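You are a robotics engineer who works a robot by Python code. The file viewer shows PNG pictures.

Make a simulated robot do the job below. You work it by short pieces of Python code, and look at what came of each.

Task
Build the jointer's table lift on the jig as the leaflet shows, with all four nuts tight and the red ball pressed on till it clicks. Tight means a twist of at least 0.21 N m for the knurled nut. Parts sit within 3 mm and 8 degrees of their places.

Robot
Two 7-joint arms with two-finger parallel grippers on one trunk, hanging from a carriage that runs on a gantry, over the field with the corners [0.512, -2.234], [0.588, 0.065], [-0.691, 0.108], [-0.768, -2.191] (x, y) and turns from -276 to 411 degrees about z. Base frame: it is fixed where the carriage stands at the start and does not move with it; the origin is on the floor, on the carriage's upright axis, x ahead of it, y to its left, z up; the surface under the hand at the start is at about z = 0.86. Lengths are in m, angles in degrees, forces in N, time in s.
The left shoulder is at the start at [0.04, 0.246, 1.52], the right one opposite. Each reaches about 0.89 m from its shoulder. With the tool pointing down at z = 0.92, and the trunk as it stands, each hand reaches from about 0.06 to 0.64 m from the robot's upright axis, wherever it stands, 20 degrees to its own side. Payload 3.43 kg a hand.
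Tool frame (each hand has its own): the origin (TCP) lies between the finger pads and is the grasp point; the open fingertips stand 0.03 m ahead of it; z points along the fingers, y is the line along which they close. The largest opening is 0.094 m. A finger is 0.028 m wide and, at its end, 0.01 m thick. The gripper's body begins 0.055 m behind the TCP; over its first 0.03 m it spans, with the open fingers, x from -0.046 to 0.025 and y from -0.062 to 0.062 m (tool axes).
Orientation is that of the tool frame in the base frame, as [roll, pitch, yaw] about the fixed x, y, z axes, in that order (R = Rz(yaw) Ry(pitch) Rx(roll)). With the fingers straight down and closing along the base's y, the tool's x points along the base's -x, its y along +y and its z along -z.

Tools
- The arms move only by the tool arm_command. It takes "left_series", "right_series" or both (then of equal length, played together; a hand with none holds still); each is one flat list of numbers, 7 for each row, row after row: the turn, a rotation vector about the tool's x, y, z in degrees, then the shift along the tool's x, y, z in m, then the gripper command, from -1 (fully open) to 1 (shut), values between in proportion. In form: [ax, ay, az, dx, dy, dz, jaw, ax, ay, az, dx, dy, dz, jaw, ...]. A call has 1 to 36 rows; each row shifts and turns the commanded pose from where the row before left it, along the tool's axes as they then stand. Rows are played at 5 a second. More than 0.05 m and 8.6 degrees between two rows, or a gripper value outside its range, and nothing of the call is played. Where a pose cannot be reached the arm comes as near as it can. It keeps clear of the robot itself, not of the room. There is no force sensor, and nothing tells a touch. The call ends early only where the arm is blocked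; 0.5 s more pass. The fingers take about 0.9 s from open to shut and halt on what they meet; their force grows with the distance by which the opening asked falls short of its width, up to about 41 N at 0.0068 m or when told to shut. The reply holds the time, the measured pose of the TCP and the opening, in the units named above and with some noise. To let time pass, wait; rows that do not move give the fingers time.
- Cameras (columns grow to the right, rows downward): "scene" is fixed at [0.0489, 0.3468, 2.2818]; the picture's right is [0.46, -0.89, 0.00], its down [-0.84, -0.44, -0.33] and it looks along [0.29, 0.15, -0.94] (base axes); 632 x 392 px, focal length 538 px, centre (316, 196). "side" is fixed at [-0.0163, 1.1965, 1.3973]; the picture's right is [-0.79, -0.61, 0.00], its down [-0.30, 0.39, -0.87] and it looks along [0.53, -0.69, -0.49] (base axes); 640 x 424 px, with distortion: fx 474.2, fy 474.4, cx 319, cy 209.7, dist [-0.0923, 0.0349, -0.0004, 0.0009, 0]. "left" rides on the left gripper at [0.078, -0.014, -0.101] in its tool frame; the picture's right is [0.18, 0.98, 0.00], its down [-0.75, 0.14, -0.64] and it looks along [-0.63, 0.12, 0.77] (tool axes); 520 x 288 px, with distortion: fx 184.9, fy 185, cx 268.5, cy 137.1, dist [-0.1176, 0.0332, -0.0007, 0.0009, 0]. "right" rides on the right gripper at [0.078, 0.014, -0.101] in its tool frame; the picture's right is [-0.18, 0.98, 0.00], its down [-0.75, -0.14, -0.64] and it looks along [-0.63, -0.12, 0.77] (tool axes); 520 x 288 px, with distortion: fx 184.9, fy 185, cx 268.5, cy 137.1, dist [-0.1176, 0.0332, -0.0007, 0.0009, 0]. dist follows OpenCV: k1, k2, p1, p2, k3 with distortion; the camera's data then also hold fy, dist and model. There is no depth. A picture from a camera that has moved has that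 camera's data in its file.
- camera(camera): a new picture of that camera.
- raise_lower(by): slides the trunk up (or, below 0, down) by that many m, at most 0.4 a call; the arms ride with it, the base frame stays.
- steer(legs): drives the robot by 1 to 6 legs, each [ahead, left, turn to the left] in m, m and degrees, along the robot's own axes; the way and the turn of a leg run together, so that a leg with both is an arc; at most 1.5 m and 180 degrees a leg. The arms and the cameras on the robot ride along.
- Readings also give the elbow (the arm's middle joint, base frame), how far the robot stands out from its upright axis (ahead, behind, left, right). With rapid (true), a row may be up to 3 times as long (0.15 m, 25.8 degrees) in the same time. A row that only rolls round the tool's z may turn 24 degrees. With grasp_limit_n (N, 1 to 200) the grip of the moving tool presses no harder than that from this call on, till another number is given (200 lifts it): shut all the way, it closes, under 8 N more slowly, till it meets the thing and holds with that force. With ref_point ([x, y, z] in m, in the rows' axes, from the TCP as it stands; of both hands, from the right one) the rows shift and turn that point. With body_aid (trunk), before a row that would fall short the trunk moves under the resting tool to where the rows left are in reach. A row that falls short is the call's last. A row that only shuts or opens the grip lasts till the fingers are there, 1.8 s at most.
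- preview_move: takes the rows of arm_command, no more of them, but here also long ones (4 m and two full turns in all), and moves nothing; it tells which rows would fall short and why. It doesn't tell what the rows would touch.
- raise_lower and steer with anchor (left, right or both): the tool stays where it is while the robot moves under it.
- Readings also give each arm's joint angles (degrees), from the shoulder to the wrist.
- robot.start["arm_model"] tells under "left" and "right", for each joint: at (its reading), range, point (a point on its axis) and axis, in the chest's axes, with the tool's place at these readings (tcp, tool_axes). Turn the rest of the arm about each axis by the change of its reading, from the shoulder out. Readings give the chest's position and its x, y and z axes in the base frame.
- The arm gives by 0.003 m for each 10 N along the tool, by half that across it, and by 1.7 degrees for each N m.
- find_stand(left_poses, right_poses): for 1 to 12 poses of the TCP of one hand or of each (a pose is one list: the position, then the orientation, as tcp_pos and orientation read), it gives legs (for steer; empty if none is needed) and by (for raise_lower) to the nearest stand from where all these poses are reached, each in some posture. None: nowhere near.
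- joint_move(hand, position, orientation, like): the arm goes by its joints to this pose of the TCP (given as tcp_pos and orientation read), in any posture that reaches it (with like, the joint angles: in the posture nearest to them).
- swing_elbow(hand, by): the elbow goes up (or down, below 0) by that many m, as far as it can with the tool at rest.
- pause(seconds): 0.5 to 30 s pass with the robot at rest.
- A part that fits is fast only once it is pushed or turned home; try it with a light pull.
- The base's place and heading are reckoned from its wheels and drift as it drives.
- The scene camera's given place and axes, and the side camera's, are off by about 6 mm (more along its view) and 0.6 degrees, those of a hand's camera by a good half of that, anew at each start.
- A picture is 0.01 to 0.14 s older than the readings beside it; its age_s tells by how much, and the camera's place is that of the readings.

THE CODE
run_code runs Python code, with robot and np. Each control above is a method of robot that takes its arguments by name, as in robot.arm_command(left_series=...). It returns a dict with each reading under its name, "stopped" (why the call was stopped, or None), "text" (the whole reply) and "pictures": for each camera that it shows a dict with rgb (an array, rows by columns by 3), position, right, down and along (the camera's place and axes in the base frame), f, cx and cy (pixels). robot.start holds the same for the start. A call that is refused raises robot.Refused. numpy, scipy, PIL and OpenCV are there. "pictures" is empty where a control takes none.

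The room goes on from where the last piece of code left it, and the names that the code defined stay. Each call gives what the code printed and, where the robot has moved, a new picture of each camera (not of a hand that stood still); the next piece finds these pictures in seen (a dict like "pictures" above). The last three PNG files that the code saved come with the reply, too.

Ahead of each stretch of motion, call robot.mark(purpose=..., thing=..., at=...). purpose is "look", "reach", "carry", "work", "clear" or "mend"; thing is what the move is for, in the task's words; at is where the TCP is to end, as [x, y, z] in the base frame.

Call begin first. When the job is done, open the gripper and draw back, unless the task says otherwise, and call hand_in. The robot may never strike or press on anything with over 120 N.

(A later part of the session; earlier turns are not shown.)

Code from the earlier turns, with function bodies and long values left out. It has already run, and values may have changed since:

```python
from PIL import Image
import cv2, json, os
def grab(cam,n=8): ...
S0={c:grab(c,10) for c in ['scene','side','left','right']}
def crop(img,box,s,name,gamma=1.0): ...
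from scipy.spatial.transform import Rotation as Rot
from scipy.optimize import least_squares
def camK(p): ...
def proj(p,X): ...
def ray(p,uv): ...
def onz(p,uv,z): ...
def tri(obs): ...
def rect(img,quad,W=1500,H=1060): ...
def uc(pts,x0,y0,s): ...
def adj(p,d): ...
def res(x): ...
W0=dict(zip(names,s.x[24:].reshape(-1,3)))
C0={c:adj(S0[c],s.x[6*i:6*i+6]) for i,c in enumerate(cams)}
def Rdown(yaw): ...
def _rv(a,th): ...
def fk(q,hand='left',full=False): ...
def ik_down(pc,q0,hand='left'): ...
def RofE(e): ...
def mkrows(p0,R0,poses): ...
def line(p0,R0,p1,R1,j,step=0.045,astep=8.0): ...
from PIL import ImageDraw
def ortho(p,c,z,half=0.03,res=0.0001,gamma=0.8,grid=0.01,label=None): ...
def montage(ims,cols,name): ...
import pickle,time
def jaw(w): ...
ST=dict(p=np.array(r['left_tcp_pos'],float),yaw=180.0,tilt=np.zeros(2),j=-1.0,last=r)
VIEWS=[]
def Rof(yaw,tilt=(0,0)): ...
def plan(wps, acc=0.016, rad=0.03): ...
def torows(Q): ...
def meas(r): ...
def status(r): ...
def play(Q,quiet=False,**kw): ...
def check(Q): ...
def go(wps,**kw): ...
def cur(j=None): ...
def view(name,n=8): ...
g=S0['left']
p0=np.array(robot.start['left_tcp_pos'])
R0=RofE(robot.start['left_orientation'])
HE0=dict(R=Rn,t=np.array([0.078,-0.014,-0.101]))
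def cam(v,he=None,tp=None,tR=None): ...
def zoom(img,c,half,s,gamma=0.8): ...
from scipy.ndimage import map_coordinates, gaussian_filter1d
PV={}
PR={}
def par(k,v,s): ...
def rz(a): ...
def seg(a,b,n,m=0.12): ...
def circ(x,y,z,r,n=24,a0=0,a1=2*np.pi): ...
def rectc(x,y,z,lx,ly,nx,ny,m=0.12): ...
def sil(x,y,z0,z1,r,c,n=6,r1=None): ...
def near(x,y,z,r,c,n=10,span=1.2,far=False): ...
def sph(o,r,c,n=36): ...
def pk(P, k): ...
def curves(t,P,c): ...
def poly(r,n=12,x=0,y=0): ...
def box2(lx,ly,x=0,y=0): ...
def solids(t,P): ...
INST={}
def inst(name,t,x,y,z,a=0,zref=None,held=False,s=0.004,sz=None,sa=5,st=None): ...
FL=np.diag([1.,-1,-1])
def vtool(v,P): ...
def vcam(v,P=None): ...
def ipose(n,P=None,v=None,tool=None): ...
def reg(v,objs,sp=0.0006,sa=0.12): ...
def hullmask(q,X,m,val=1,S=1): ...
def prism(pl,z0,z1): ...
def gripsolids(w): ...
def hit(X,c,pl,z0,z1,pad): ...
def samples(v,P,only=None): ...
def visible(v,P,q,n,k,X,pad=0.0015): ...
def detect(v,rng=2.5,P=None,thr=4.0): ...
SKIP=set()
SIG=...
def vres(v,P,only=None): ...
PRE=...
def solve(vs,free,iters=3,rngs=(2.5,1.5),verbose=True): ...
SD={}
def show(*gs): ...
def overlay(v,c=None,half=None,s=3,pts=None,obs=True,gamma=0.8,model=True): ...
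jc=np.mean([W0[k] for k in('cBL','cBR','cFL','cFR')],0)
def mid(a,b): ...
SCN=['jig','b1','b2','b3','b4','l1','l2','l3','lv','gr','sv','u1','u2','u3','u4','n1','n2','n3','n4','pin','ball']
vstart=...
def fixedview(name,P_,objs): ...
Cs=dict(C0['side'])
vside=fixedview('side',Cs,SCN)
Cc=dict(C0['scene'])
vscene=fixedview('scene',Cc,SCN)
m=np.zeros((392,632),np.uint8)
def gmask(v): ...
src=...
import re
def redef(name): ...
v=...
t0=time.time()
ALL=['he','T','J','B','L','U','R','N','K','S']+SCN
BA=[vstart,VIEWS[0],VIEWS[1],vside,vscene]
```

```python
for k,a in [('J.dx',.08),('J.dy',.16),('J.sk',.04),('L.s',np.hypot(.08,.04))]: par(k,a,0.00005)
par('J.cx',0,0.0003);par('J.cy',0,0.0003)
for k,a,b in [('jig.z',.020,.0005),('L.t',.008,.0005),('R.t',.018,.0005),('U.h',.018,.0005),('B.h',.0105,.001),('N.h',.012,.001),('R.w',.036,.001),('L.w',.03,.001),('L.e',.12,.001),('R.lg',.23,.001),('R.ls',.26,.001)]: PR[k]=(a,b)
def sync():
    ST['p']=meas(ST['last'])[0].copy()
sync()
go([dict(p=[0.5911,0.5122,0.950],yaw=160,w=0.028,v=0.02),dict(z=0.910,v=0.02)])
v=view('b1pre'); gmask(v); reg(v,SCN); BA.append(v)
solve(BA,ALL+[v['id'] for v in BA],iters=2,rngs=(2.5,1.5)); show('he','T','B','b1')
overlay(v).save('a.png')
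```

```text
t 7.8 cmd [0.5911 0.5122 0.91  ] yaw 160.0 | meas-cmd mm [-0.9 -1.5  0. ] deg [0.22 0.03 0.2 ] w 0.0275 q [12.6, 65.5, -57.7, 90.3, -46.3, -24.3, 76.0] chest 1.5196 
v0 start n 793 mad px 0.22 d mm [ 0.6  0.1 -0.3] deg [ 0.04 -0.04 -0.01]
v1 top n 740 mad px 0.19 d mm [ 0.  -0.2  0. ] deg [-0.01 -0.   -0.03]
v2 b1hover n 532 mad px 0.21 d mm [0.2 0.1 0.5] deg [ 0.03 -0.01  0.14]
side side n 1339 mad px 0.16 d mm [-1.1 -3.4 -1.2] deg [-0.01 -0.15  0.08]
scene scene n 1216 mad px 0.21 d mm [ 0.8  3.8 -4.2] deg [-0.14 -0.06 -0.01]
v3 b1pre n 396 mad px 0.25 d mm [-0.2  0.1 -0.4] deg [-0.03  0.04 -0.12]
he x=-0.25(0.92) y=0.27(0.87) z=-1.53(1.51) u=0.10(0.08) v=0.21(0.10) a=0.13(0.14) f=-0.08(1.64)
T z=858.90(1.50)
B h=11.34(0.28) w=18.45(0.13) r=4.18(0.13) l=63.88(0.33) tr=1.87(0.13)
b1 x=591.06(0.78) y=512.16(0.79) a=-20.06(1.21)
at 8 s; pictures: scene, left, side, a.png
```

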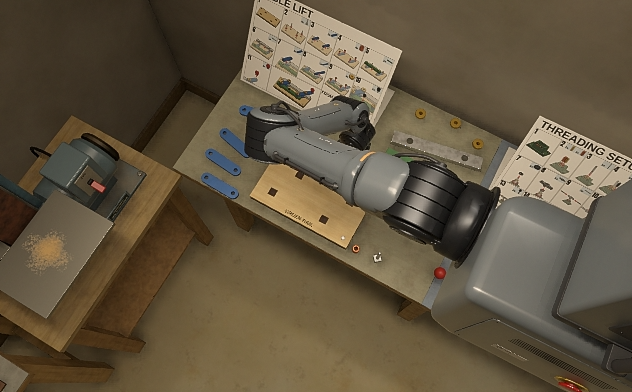

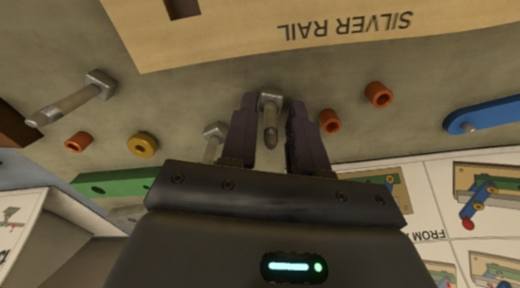

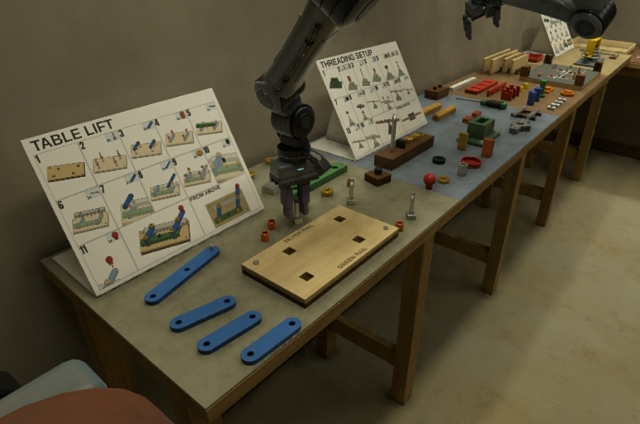

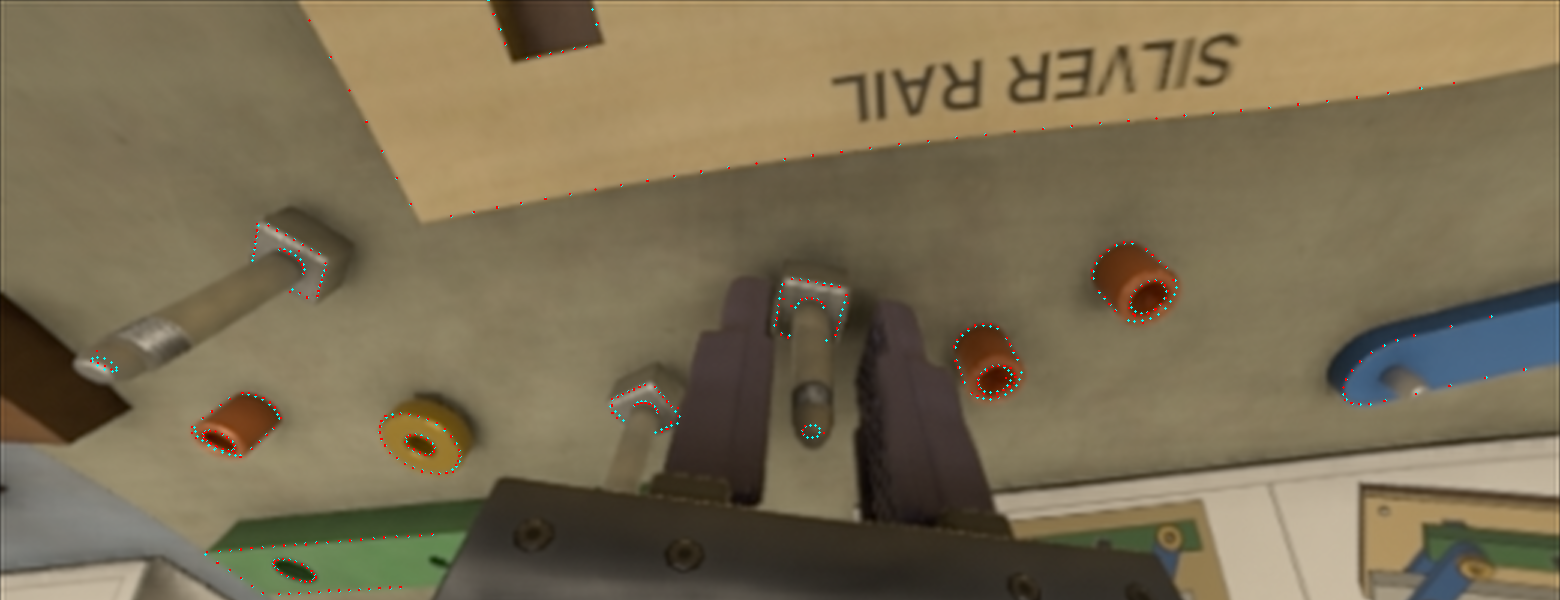

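```python
a=cur(); a[:2]+=[0.0006,0.0015]; a[6]=jaw(0.016); b=a.copy(); b[6]=1
play([a,b,b,b],grasp_limit_n=20)
v=view('b1grip'); gmask(v); reg(v,SCN); detect(v)
montage([overlay(v,(268,110),40,10,model=False,obs=False),overlay(v,(268,110),40,10,obs=False)],2,'a.png')
```

```text
t 9.5 cmd [0.5917 0.5137 0.91  ] yaw 160.0 | meas-cmd mm [ 1.9 -2.3  0.6] deg [ 0.19 -0.07 -0.1 ] w 0.0092 q [12.7, 65.5, -57.6, 90.1, -46.3, -24.1, 75.9] chest 1.5196
at 10 s; pictures: scene, left, side, a.png
```

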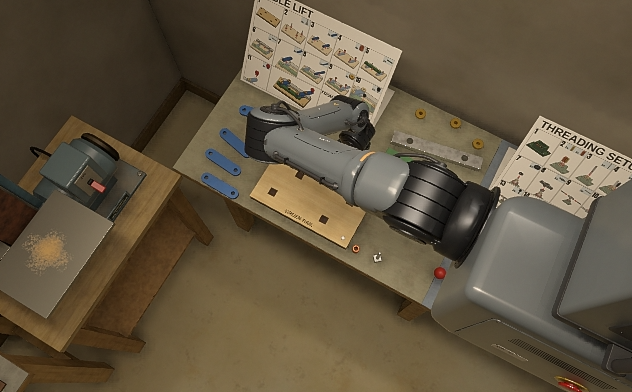

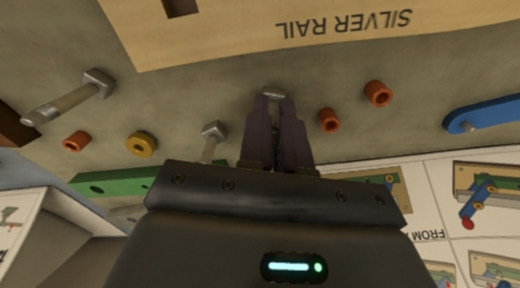

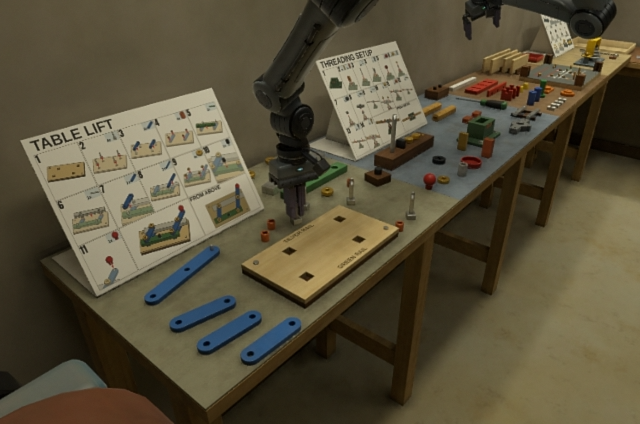

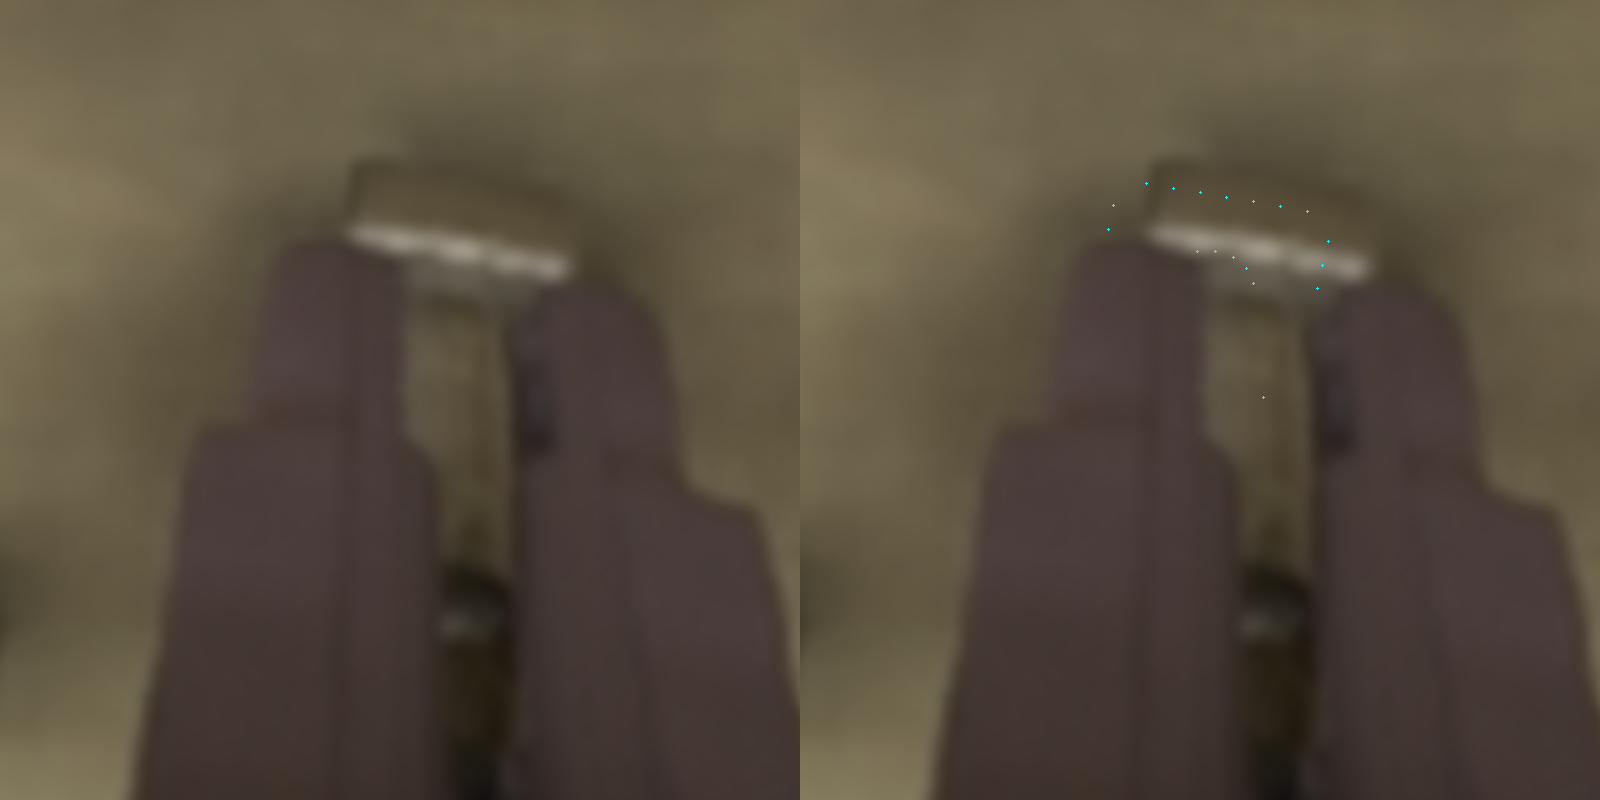

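```python
v['objs']=[n for n in SCN if n!='b1']
for c in 'xyz': par(v['id']+'.'+c,0,0.003)
solve([v],[v['id']],iters=2,rngs=(6,3,1.5))
for u in VIEWS:
    print(u['name'],'read',u['tp']*1000,'vis',vtool(u,PV)[0]*1000,'cmd',u['cmd'][:3]*1000,'camgiven',(u['given']['position']-u['tR']@HE0['t'])*1000)
print(ST['last']['text'])
print(fk(np.array(ST['last']['left_joint angles']))[0]+[0.3036,0.0685,1.5196],fk(np.array([12.6, 65.5, -57.7, 90.3, -46.3, -24.3, 76.0]))[0]+[0.3036,0.0685,1.5196])
overlay(v).save('a.png')
```

```text
v4 b1grip n 365 mad px 0.24 d mm [-2.3  0.3 -1.3] deg [-0.    0.05  0.14]
top read [ 628.6  493.7 1134.6] vis [ 628.6418  493.5127 1134.6312] cmd [ 628.6  493.7 1134.6] camgiven [ 629.   492.2 1135.1]
b1hover read [591.9 515.  973. ] vis [592.1366 515.1097 973.4826] cmd [591.8 511.5 972. ] camgiven [591.0565 514.6336 974.7135]
b1pre read [590.2 510.7 910. ] vis [589.9761 510.7942 909.5589] cmd [591.1 512.2 910. ] camgiven [590.9845 509.8421 910.7135]
b1grip read [593.6 511.4 910.6] vis [591.338  511.7445 909.2535] cmd [591.7 513.7 910. ] camgiven [590.7817 511.0729 912.0495]
time: 9.5
left_tcp_pos: [0.5936, 0.5114, 0.9106]
left_orientation: [179.8, 0.0, 159.9]
left_gripper_width: 0.0092
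left_joint angles: [12.7, 65.5, -57.6, 90.1, -46.3, -24.1, 75.9]
left_elbow: [0.3955, 0.6151, 1.3647]
right_tcp_pos: [0.5932, -0.4857, 1.1772]
right_orientation: [-154.1, 23.7, 146.9]
right_gripper_width: 0.0937
right_joint angles: [-28.1, 28.0, 25.0, 128.1, 10.7, -99.8, 19.5]
right_elbow: [0.2328, -0.3458, 1.248]
left joints allow a turn about the tool's z of: [260.0, -290.0]
trunk travel left (down, up): [-0.753, 0.028]
robot x, y, heading: [0.3042, 0.0705, 0.2]
stands out: [0.34, 0.141, 0.617, 0.617]
chest position: [0.3041, 0.0687, 1.5196]
chest axes: [[1.0, 0.0, 0.0], [0.0, 1.0, 0.0], [0.0, 0.0, 1.0]]
[0.5917 0.5098 0.9101] [0.59   0.5088 0.9097]
at 10 s; pictures: a.png
```

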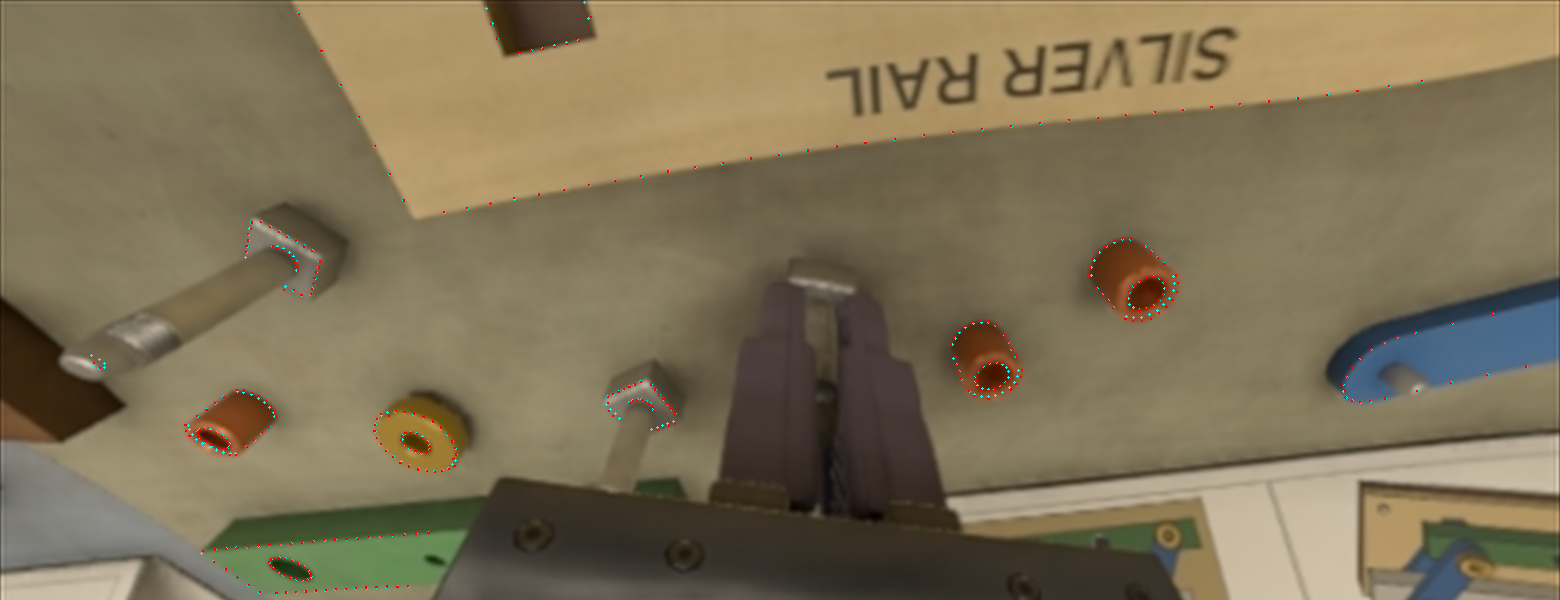

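```python
def pocket(k,dz=0):
    t,R=ipose('jig'); return t+R@np.r_[pk(PV,k),dz]
def view(name,objs=None,n=8,sp=0.0007):
    g=grab('left',n); p,R=meas(ST['last'])
    gv={k:g[k] for k in g if k not in('rgb','ims')}
    Rg=camK(gv)[2].T@HE0['R']; Rm=Rot.from_matrix(np.array([R,Rg])).mean().as_matrix()
    pg=gv['position']-Rg@HE0['t']
    v=dict(name=name,rgb=g['rgb'],given=gv,tp=(p+pg)/2,tR=Rm,read=p,cmd=cur(),w=ST['last']['left_gripper_width'],q=np.array(ST['last']['left_joint angles']),chest=np.array(ST['last']['chest position']))
    VIEWS.append(v); gmask(v); reg(v,objs if objs is not None else SCN,sp,0.1); return v
for u in VIEWS:
    u['read']=u['tp'].copy(); pg=u['given']['position']-u['tR']@HE0['t']; new=(u['tp']+pg)/2
    for i,c in enumerate('xyz'): PV[u['id']+'.'+c]-=new[i]-u['tp'][i]; PR[u['id']+'.'+c]=(0,0.0007)
    u['tp']=new
vgrip=v; SCN.remove('b1')
tg=pocket('BL'); print(tg)
robot.mark(purpose='carry',thing='bolt 1 to the back left pocket',at=[float(tg[0]),float(tg[1]),0.919])
go([dict(z=0.950,v=0.025,r=0.015),dict(p=[tg[0],tg[1]+0.0015,0.950],yaw=178.2,r=0.012),dict(z=0.935,v=0.012)])
v=view('b1over'); solve([v],[v['id']],iters=2,rngs=(5,2.5,1.5))
print('vis',vtool(v,PV)[0],'cmd',ST['p'])
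overlay(v).save('a.png'); overlay(v,(268,100),(50,35),12,obs=False).save('b.png')
```

```text
[0.5098 0.6304 0.8795]
t 11.8 cmd [0.5098 0.6319 0.935 ] yaw 178.2 | meas-cmd mm [-2.7 -2.8  0. ] deg [ 0.01  0.2  -0.1 ] w 0.0092 q [-0.5, 81.7, -57.9, 90.7, -31.9, -9.0, 88.4] chest 1.5196 
v5 b1over n 613 mad px 0.24 d mm [ 0.3 -1.1 -0.7] deg [-0.01  0.02  0.09]
vis [0.5071 0.6278 0.9339] cmd [0.5098 0.6319 0.935 ]
at 12 s; pictures: scene, left, side, a.png, b.png
```

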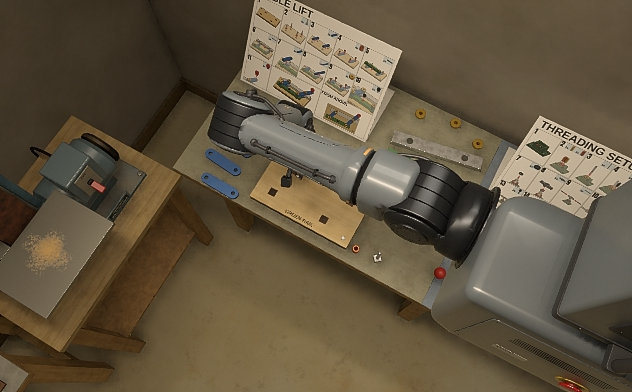

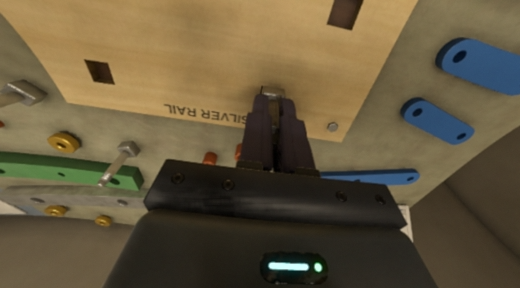

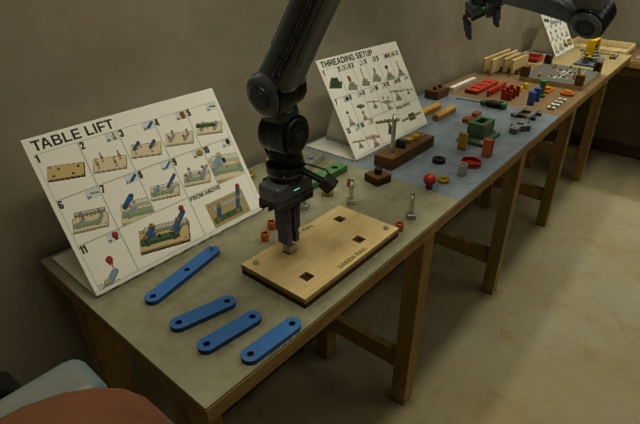

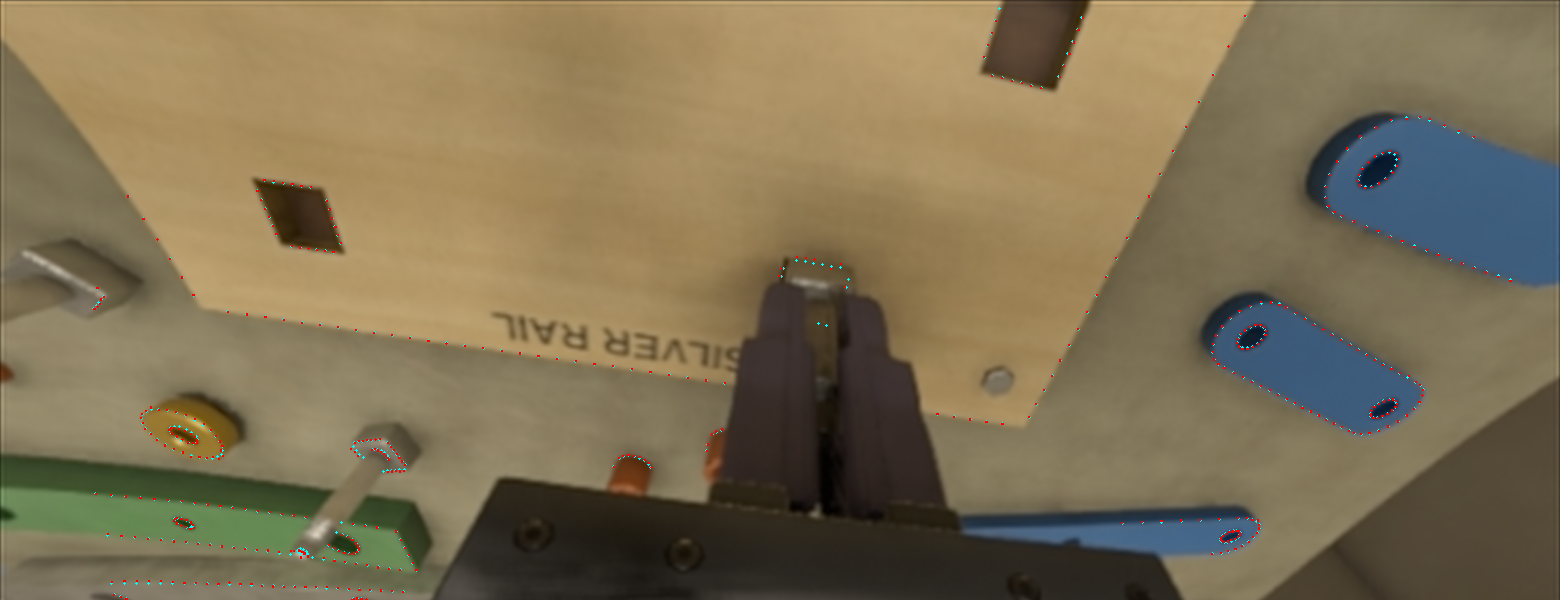

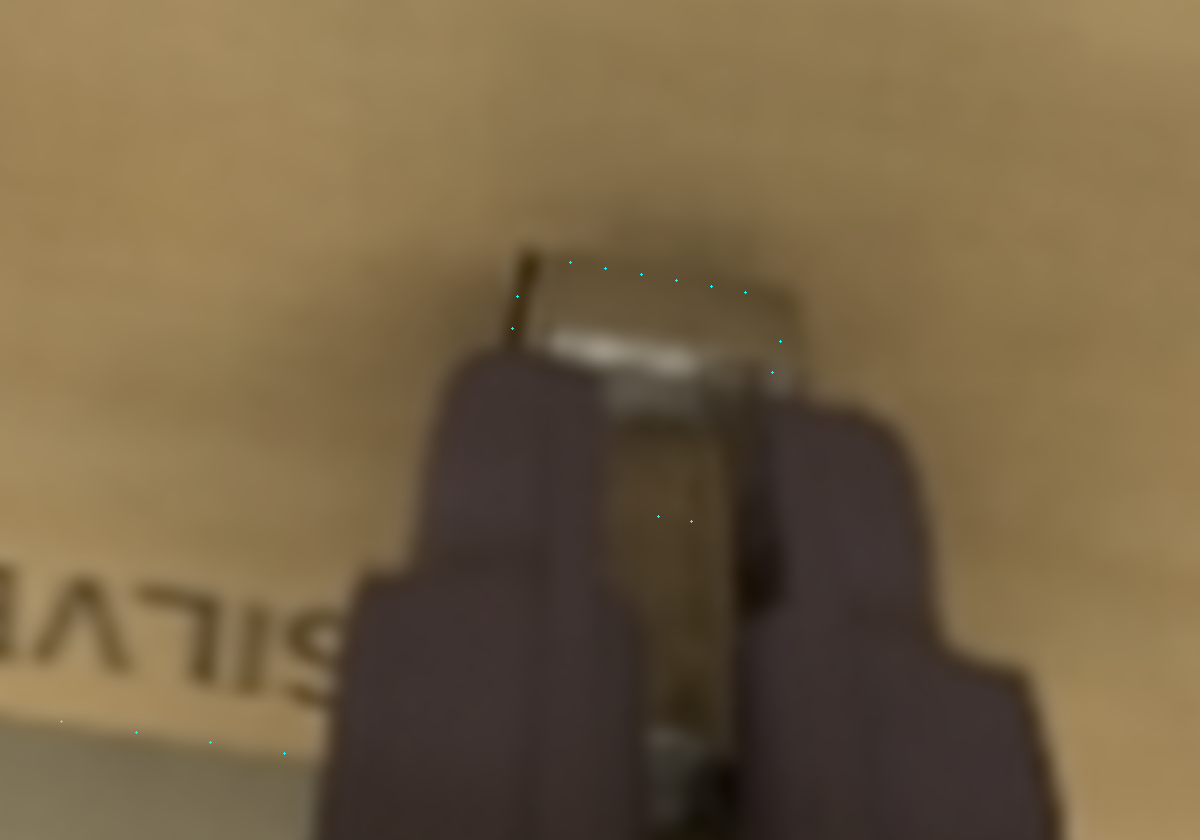

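```python
def fingedge(v,side):
    img=np.asarray(v['rgb'],np.float32); q=cam(v,HE0,np.zeros(3),np.eye(3)); out=[]
    for z in np.linspace(-0.030,0.002,17):
        X=np.array([[0.013,side*(v['w']/2+0.019),z],[0.013,side*(v['w']/2+0.020),z]]); uv=proj(q,X); n=uv[1]-uv[0]; n/=np.linalg.norm(n)
        s=np.arange(-12,12,0.125); pts=(uv[0]+s[:,None]*n).astype(np.float32)
        pr=cv2.remap(img,pts[None,:,0],pts[None,:,1],cv2.INTER_LANCZOS4)[0]
        g=gaussian_filter1d(pr[:,1],3,order=1); j=np.argmax(g>0.6*g.max()); j+=np.argmax(g[j:j+12])
        out.append(uv[0]+s[j]*n)
    return np.array(out)
FE=[(u,fingedge(u,-1),fingedge(u,1)) for u in [vstart]+VIEWS]
ims=[]
for u,a,b in FE[:6]:
    im=zoom(u['rgb'],(272,130),(125,45),3); d=ImageDraw.Draw(im); x0,y0,s_=im.info['o']
    for x,y in (np.vstack([a,b])-[x0,y0]+.5)*s_: d.ellipse([x-1,y-1,x+1,y+1],fill=(255,0,0))
    ims.append(im)
montage(ims,2,'a.png')
def hecam(v):
    q=dict(v['given']); P=PV; Rh=HE0['R']@Rot.from_rotvec([P['he.u'],P['he.v'],P['he.a']]).as_matrix().T
    q['right'],q['down'],q['along']=Rh; q['position']=HE0['t']+[P['he.x'],P['he.y'],P['he.z']]; q['f']*=1+P['he.f']; q['fy']*=1+P['he.f']; q['rgb']=v['rgb']; return q
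def fres(x):
    r=[]
    for u,a,b in FE:
        q=hecam(u)
        for sd,e in((-1,a),(1,b)):
            c,d=ray(q,e); X=c+d*((x[0]-c[0])/d[:,0])[:,None]
            r+=list((X[:,1]-x[1]-x[4]*X[:,2]-sd*(u['w']/2+x[2]+x[3]*X[:,2]))*1000)
    return np.array(r)
s=least_squares(fres,[0.013,0,0.019,0,0],loss='cauchy',f_scale=0.15,x_scale=0.001); print(s.x,np.median(np.abs(s.fun)))
print(np.median(s.fun.reshape(-1,17),1).round(2)); show('he')
```

```text
[ 0.0115  0.0016  0.0164  0.0025 -0.0051] 0.5780527440933121
[-2.51 -0.22 -2.48 -0.15 -3.46  0.02 -1.53  0.09 -1.38  0.05  0.63 -0.04]
he x=-0.25(0.92) y=0.27(0.87) z=-1.53(1.51) u=0.10(0.08) v=0.21(0.10) a=0.13(0.14) f=-0.08(1.64)
at 12 s; pictures: a.png
```

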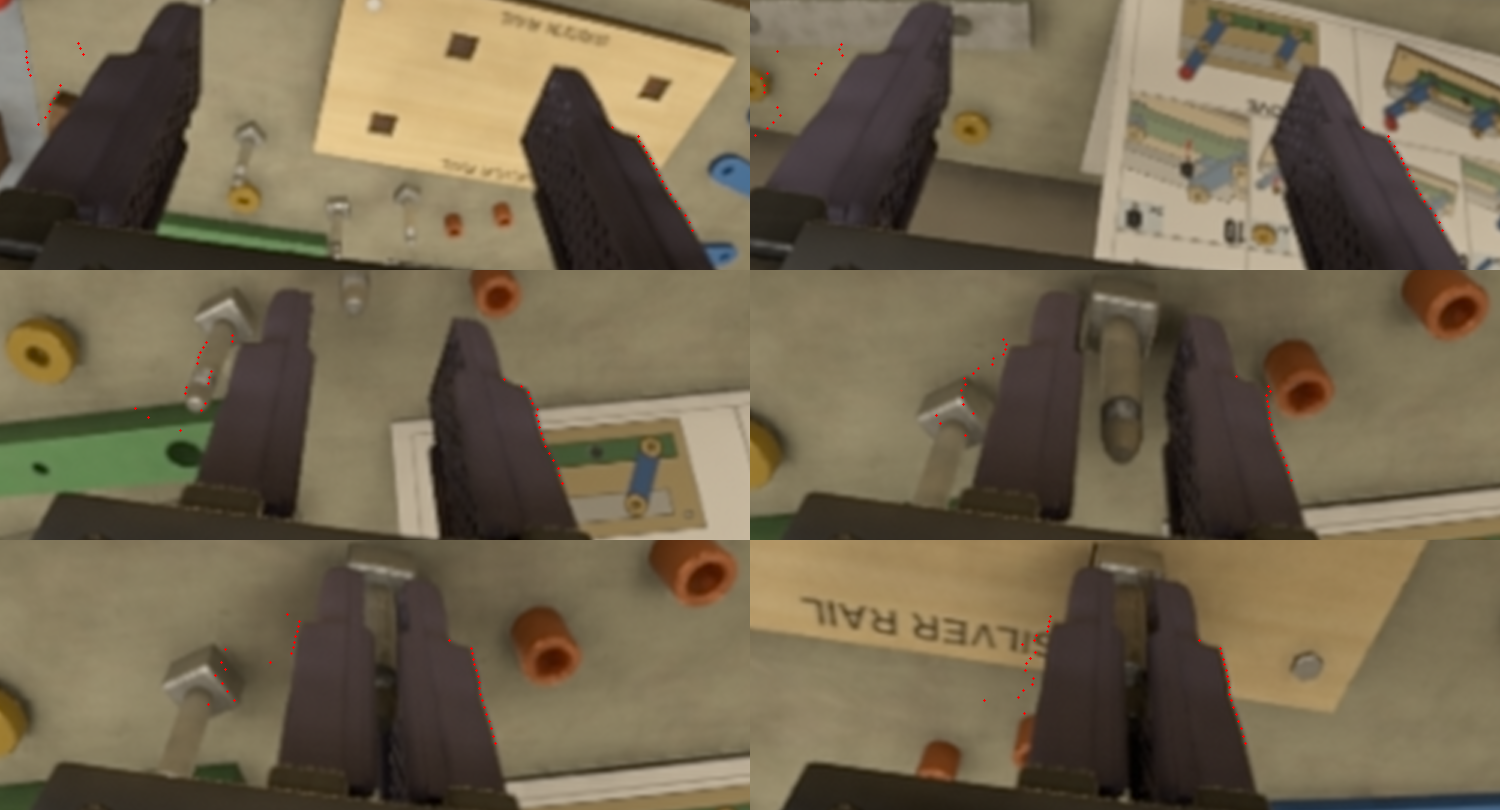

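```python
def fingedge(v,side):
    img=np.asarray(v['rgb'],np.float32); q=cam(v,HE0,np.zeros(3),np.eye(3)); out=[]
    for z in np.linspace(-0.030,-0.002,17):
        X=np.array([[0.012,0.0025+side*(v['w']/2+0.0145),z],[0.012,0.0025+side*(v['w']/2+0.016),z]]); uv=proj(q,X); n=uv[1]-uv[0]; n/=np.linalg.norm(n)
        s=np.arange(-7,7,0.125); pts=(uv[0]+s[:,None]*n).astype(np.float32)
        pr=cv2.remap(img,pts[None,:,0],pts[None,:,1],cv2.INTER_LANCZOS4)[0]
        g=gaussian_filter1d(pr[:,1],3,order=1); j=np.argmax(g>0.6*g.max()); j+=np.argmax(g[j:j+12])
        out.append(uv[0]+s[j]*n)
    return np.array(out)
FE=[(u,fingedge(u,-1),fingedge(u,1)) for u in [vstart]+VIEWS]
ims=[]
for u,a,b in FE[:6]:
    im=zoom(u['rgb'],(272,130),(125,45),3); d=ImageDraw.Draw(im); x0,y0,s_=im.info['o']
    for x,y in (np.vstack([a,b])-[x0,y0]+.5)*s_: d.ellipse([x-1,y-1,x+1,y+1],fill=(255,0,0))
    ims.append(im)
montage(ims,2,'a.png')
s=least_squares(fres,[0.013,0,0.014,0,0],loss='cauchy',f_scale=0.15,x_scale=0.001); print(s.x,np.median(np.abs(s.fun)))
print(np.median(s.fun.reshape(-1,17),1).round(2))
```

```text
[ 0.0112  0.0034  0.0148 -0.0003 -0.0031] 0.12884612392445247
[ 0.03  0.    0.02  0.12 -0.02  0.11  0.04  0.02 -0.08 -0.01 -0.01 -0.16]
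at 12 s; pictures: a.png
```

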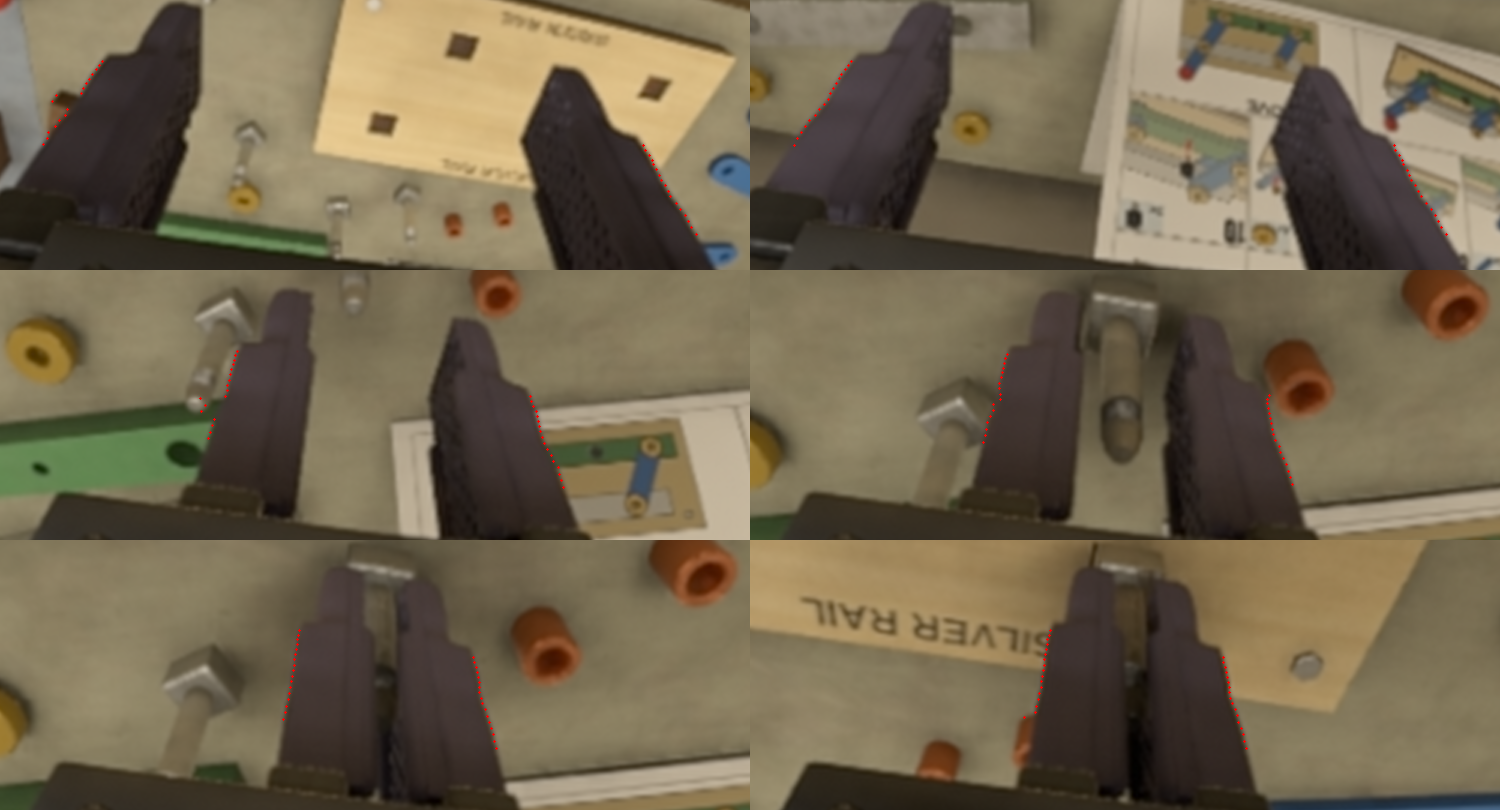

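```python
def calib(n=2,verbose=True):
    for i in range(n):
        s=least_squares(fres,[0.011,0,0.014,0,0],loss='cauchy',f_scale=0.15,x_scale=0.001)
        PV['he.y']-=s.x[1]; PR['he.y']=(PV['he.y'],0.00015)
        solve(BA,ALL+[v['id'] for v in BA],iters=2,rngs=((4,2) if i==0 else (1.5,)),verbose=verbose and i==n-1)
    print('finger',s.x)
SKIP|={('bolt','tip')}
BA+= [vgrip,VIEWS[-1]]
VIEWS[-1]['skip']|={('jig','pBL')}
calib(3); show('he','T','J','B','jig','b1')
for u in VIEWS: print(u['name'],'vis',(vtool(u,PV)[0]*1000).round(1),'vis-cmd',((vtool(u,PV)[0]-u['cmd'][:3])*1000).round(1),Rot.from_matrix(vtool(u,PV)[1]@Rof(u['cmd'][3]).T).as_rotvec(degrees=True).round(2))
tp,tR=vtool(vgrip,PV); t,R=ipose('b1'); print('bolt in tool',tR.T@(t-tp))
```

```text
v0 start n 767 mad px 0.24 d mm [0.2 0.8 0.5] deg [-0.01 -0.07 -0.07]
v1 top n 719 mad px 0.21 d mm [-0.4  0.8  0.5] deg [-0.01  0.01 -0.09]
v2 b1hover n 495 mad px 0.20 d mm [1.2 0.4 0.5] deg [ 0.02 -0.01  0.08]
side side n 1300 mad px 0.16 d mm [-1.6 -6.4 -1. ] deg [-0.   -0.15  0.08]
scene scene n 1177 mad px 0.22 d mm [ 1.1  1.5 -3.9] deg [-0.15 -0.02 -0.02]
v3 b1pre n 381 mad px 0.24 d mm [ 0.   0.5 -0. ] deg [-0.04 -0.03 -0.18]
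v4 b1grip n 354 mad px 0.24 d mm [-0.2  0.7 -1.1] deg [-0.03  0.06  0.08]
v5 b1over n 600 mad px 0.19 d mm [-0.  -0.6  0.2] deg [-0.04  0.02  0.03]
finger [ 0.0113  0.0001  0.0149 -0.0001 -0.002 ]
he x=0.01(0.87) y=-3.22(0.15) z=-0.84(1.50) u=0.05(0.06) v=0.22(0.08) a=0.06(0.12) f=-0.44(1.46)
T z=859.06(1.49)
J w=160.31(0.19) l=300.12(0.22) p=20.69(0.10) cx=0.41(0.09) cy=-0.05(0.09) dx=80.01(0.05) dy=160.01(0.05) sk=40.01(0.05)
B h=11.35(0.26) w=18.99(0.13) r=4.31(0.12) l=63.00(3.00) tr=2.00(0.50)
jig x=466.75(0.76) y=569.14(0.41) z=20.77(0.21) a=-1.86(0.12)
b1 x=590.62(0.76) y=509.63(0.44) a=-19.14(1.21)
top vis [ 628.4  493.8 1135.3] vis-cmd [-0.2  0.1  0.7] [-0.01  0.01 -0.09]
b1hover vis [592.7 515.3 974.4] vis-cmd [0.9 3.8 2.4] [0.24 0.02 0.08]
b1pre vis [590.6 510.7 910.3] vis-cmd [-0.5 -1.5  0.3] [ 0.18 -0.01  0.02]
b1grip vis [592.  511.9 910.2] vis-cmd [ 0.3 -1.8  0.2] [ 0.16 -0.   -0.02]
b1over vis [506.8 628.3 934.8] vis-cmd [-3.  -3.7 -0.2] [ 0.04  0.27 -0.12]
bolt in tool [ 0.0004 -0.0027  0.0512]
at 12 s; pictures: none, as the robot has not moved
```

```python
def wire(v,n,polys):
    t,R=ipose(n,PV,v); out=[]
    for pl in polys:
        pl=np.array(pl,float)
        for a,b in zip(pl[:-1],pl[1:]): out.append(seg(a,b,8,0)[0])
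    return np.vstack(out)@R.T+t
def boltwire(v,n,w=0.0095):
    h=PV['B.h']; return wire(v,n,[[(w,-w,0),(w,w,0),(w,w,h),(w,-w,h),(w,-w,0)],[(w,-w,h),(-w,-w,h),(-w,w,h),(w,w,h)]])
inst('b1h','bolt',0.0004,0,-0.0512,0.8,held=True)
v=VIEWS[-1]; pre=VIEWS[2]
inst('tmp','bolt',PV['b1.x'],PV['b1.y'],0,np.degrees(PV['b1.a'])+180,zref=['T.z'])
ims=[overlay(pre,(272,98),(22,18),12,pts=boltwire(pre,'tmp'),obs=False,model=False),overlay(vgrip,(272,98),(22,18),12,pts=boltwire(vgrip,'b1h'),obs=False,model=False),overlay(v,(272,98),(22,18),12,pts=boltwire(v,'b1h'),obs=False,model=False)]
ims+=[overlay(u,(272,98),(22,18),12,obs=False,model=False) for u in (pre,vgrip,v)]
montage(ims,3,'a.png')
print(pocket('BL'),ipose('b1h',PV,v)[0])
```

```text
[0.5091 0.6277 0.8798] [0.5062 0.6283 0.8836]
at 12 s; pictures: a.png
```

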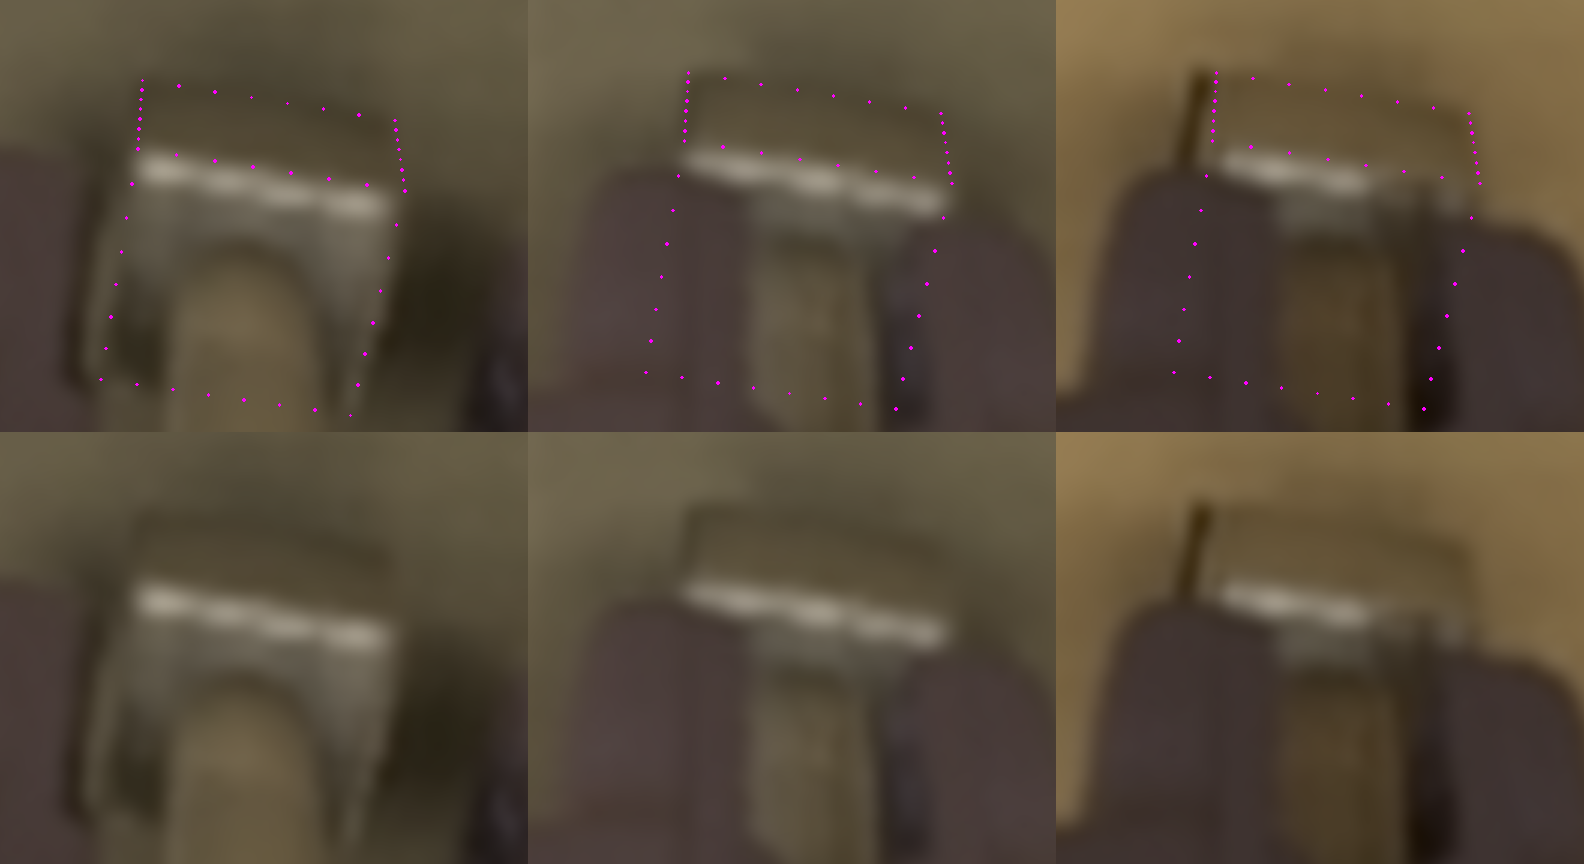

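```python
PV['b1h.x']=0.0002;PV['b1h.y']=0.0002;PV['b1h.a']=np.radians(0.5)
def loc(name,objs=None,skip=(),rngs=(5,2.5,1.5),free=()):
    v=view(name,objs); v['skip']|=set(skip); solve([v],[v['id']]+list(free),iters=2,rngs=rngs)
    tp,tR=vtool(v,PV); print('  vis',(tp*1000).round(1),'vis-cmd',((tp-v['cmd'][:3])*1000).round(1),Rot.from_matrix(tR@Rof(v['cmd'][3],v['cmd'][4:6]).T).as_rotvec(degrees=True).round(2)); return v
d=pocket('BL',0.0017)-ipose('b1h',PV,v)[0]; print(d)
go([dict(d=d,v=0.003)])
v=loc('b1over2',skip=[('jig','pBL')]); print('err',(pocket('BL')-ipose('b1h',PV,v)[0])*1000)
overlay(v,(272,98),(30,22),14,pts=boltwire(v,'b1h'),obs=False).save('a.png')
```

```text
[ 0.0027 -0.0004 -0.0021]
t 12.6 cmd [0.5126 0.6316 0.9329] yaw 178.2 | meas-cmd mm [-0.6 -1.4  0.7] deg [ 0.01  0.2  -0.1 ] w 0.0092 q [0.0, 81.2, -57.6, 90.2, -32.7, -9.1, 88.2] chest 1.5196 
v6 b1over2 n 587 mad px 0.22 d mm [-0.2 -1.1 -0. ] deg [ 0.04 -0.04 -0.03]
  vis [511.6 628.4 933.9] vis-cmd [-1.  -3.2  1. ] [ 0.15  0.21 -0.18]
err [-2.091 -0.56  -2.895]
at 13 s; pictures: scene, left, side, a.png
```

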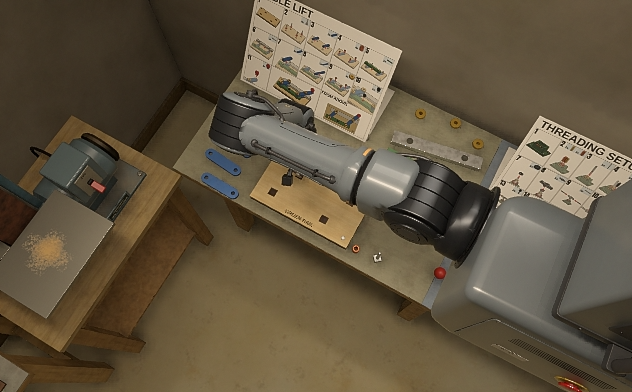

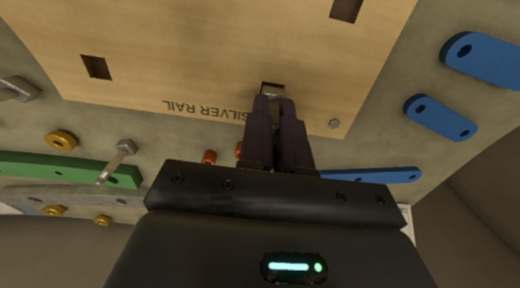

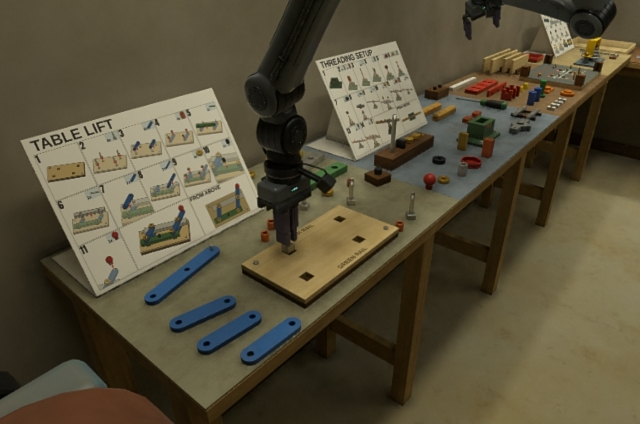

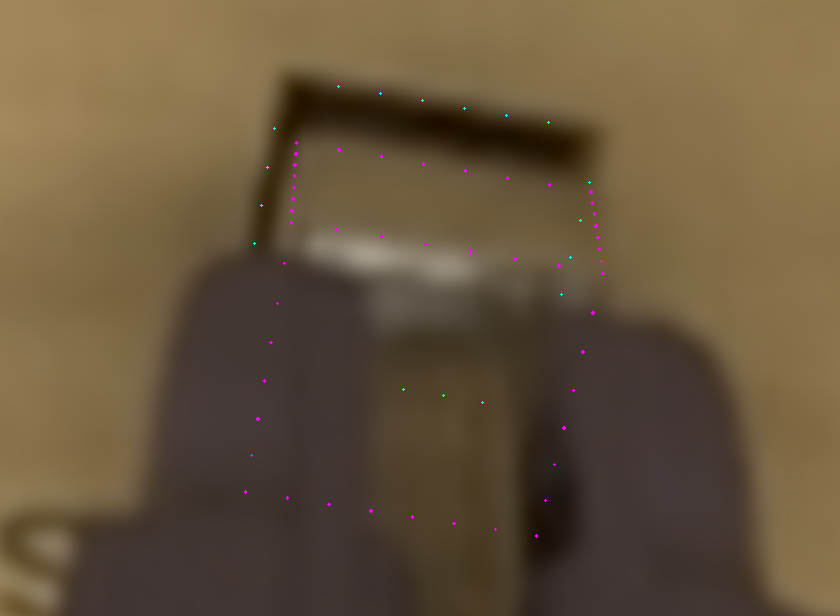

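```python
r=robot.pause(seconds=1.0); ST['last']=r; status(r)
v=loc('b1over3',skip=[('jig','pBL')]); print('err',(pocket('BL')-ipose('b1h',PV,v)[0])*1000)
```

```text
t 13.6 cmd [0.5126 0.6316 0.9329] yaw 178.2 | meas-cmd mm [-0.7 -1.6  0.4] deg [ 0.01  0.3  -0.1 ] w 0.0092 q [0.0, 81.2, -57.6, 90.2, -32.7, -9.1, 88.2] chest 1.5196 
v7 b1over3 n 585 mad px 0.23 d mm [-0.3 -1.2 -0.1] deg [ 0.02 -0.07 -0.02]
  vis [511.3 628.1 933.6] vis-cmd [-1.2 -3.4  0.6] [ 0.14  0.24 -0.17]
err [-1.8245 -0.2894 -2.5295]
at 14 s; pictures: scene, side
```

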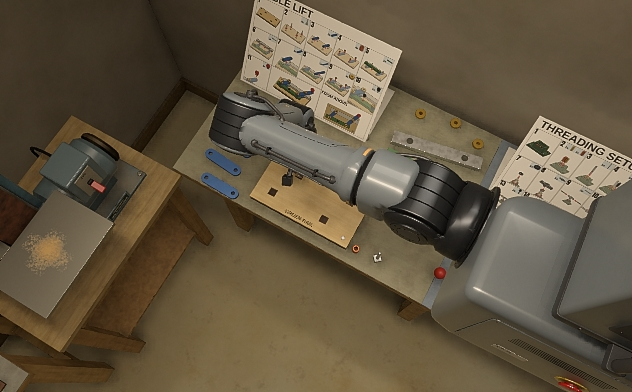

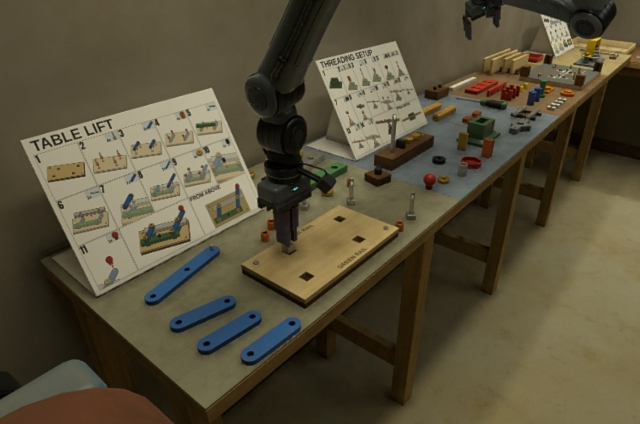

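```python
go([dict(d=[-0.0012,-0.0003,-0.0012],v=0.003)])
v=loc('b1over4',skip=[('jig','pBL')]); print('err',(pocket('BL')-ipose('b1h',PV,v)[0])*1000)
for u in VIEWS[4:]:
    print(u['name'],u['q'],((fk(u['q'])[0]+[0.3036,0.0685,1.5196]-u['cmd'][:3])*1000).round(1),((vtool(u,PV)[0]-u['cmd'][:3])*1000).round(1),u['chest'])
```

```text
t 14.2 cmd [0.5114 0.6313 0.9317] yaw 178.2 | meas-cmd mm [-0.3 -3.9  0.5] deg [ 0.01  0.3  -0.1 ] w 0.0092 q [0.0, 80.9, -57.6, 90.1, -32.7, -9.3, 88.2] chest 1.5196 
v8 b1over4 n 578 mad px 0.20 d mm [-0.1  0.4 -1.1] deg [ 0.11 -0.1  -0.05]
  vis [511.  627.1 931.8] vis-cmd [-0.4 -4.1  0.1] [ 0.14  0.25 -0.17]
err [-1.4731  0.6929 -0.7742]
b1over [ -0.5  81.7 -57.9  90.7 -31.9  -9.   88.4] [-3.  -4.8 -0.8] [-3.  -3.7 -0.2] [0.3041 0.0687 1.5196]
b1over2 [  0.   81.2 -57.6  90.2 -32.7  -9.1  88.2] [-1.8 -4.6  0.6] [-1.  -3.2  1. ] [0.304  0.0686 1.5196]
b1over3 [  0.   81.2 -57.6  90.2 -32.7  -9.1  88.2] [-1.8 -4.6  0.6] [-1.2 -3.4  0.6] [0.304  0.0686 1.5196]
b1over4 [  0.   80.9 -57.6  90.1 -32.7  -9.3  88.2] [-0.7 -5.8  0.2] [-0.4 -4.1  0.1] [0.304  0.0686 1.5196]
at 14 s; pictures: scene, side
```

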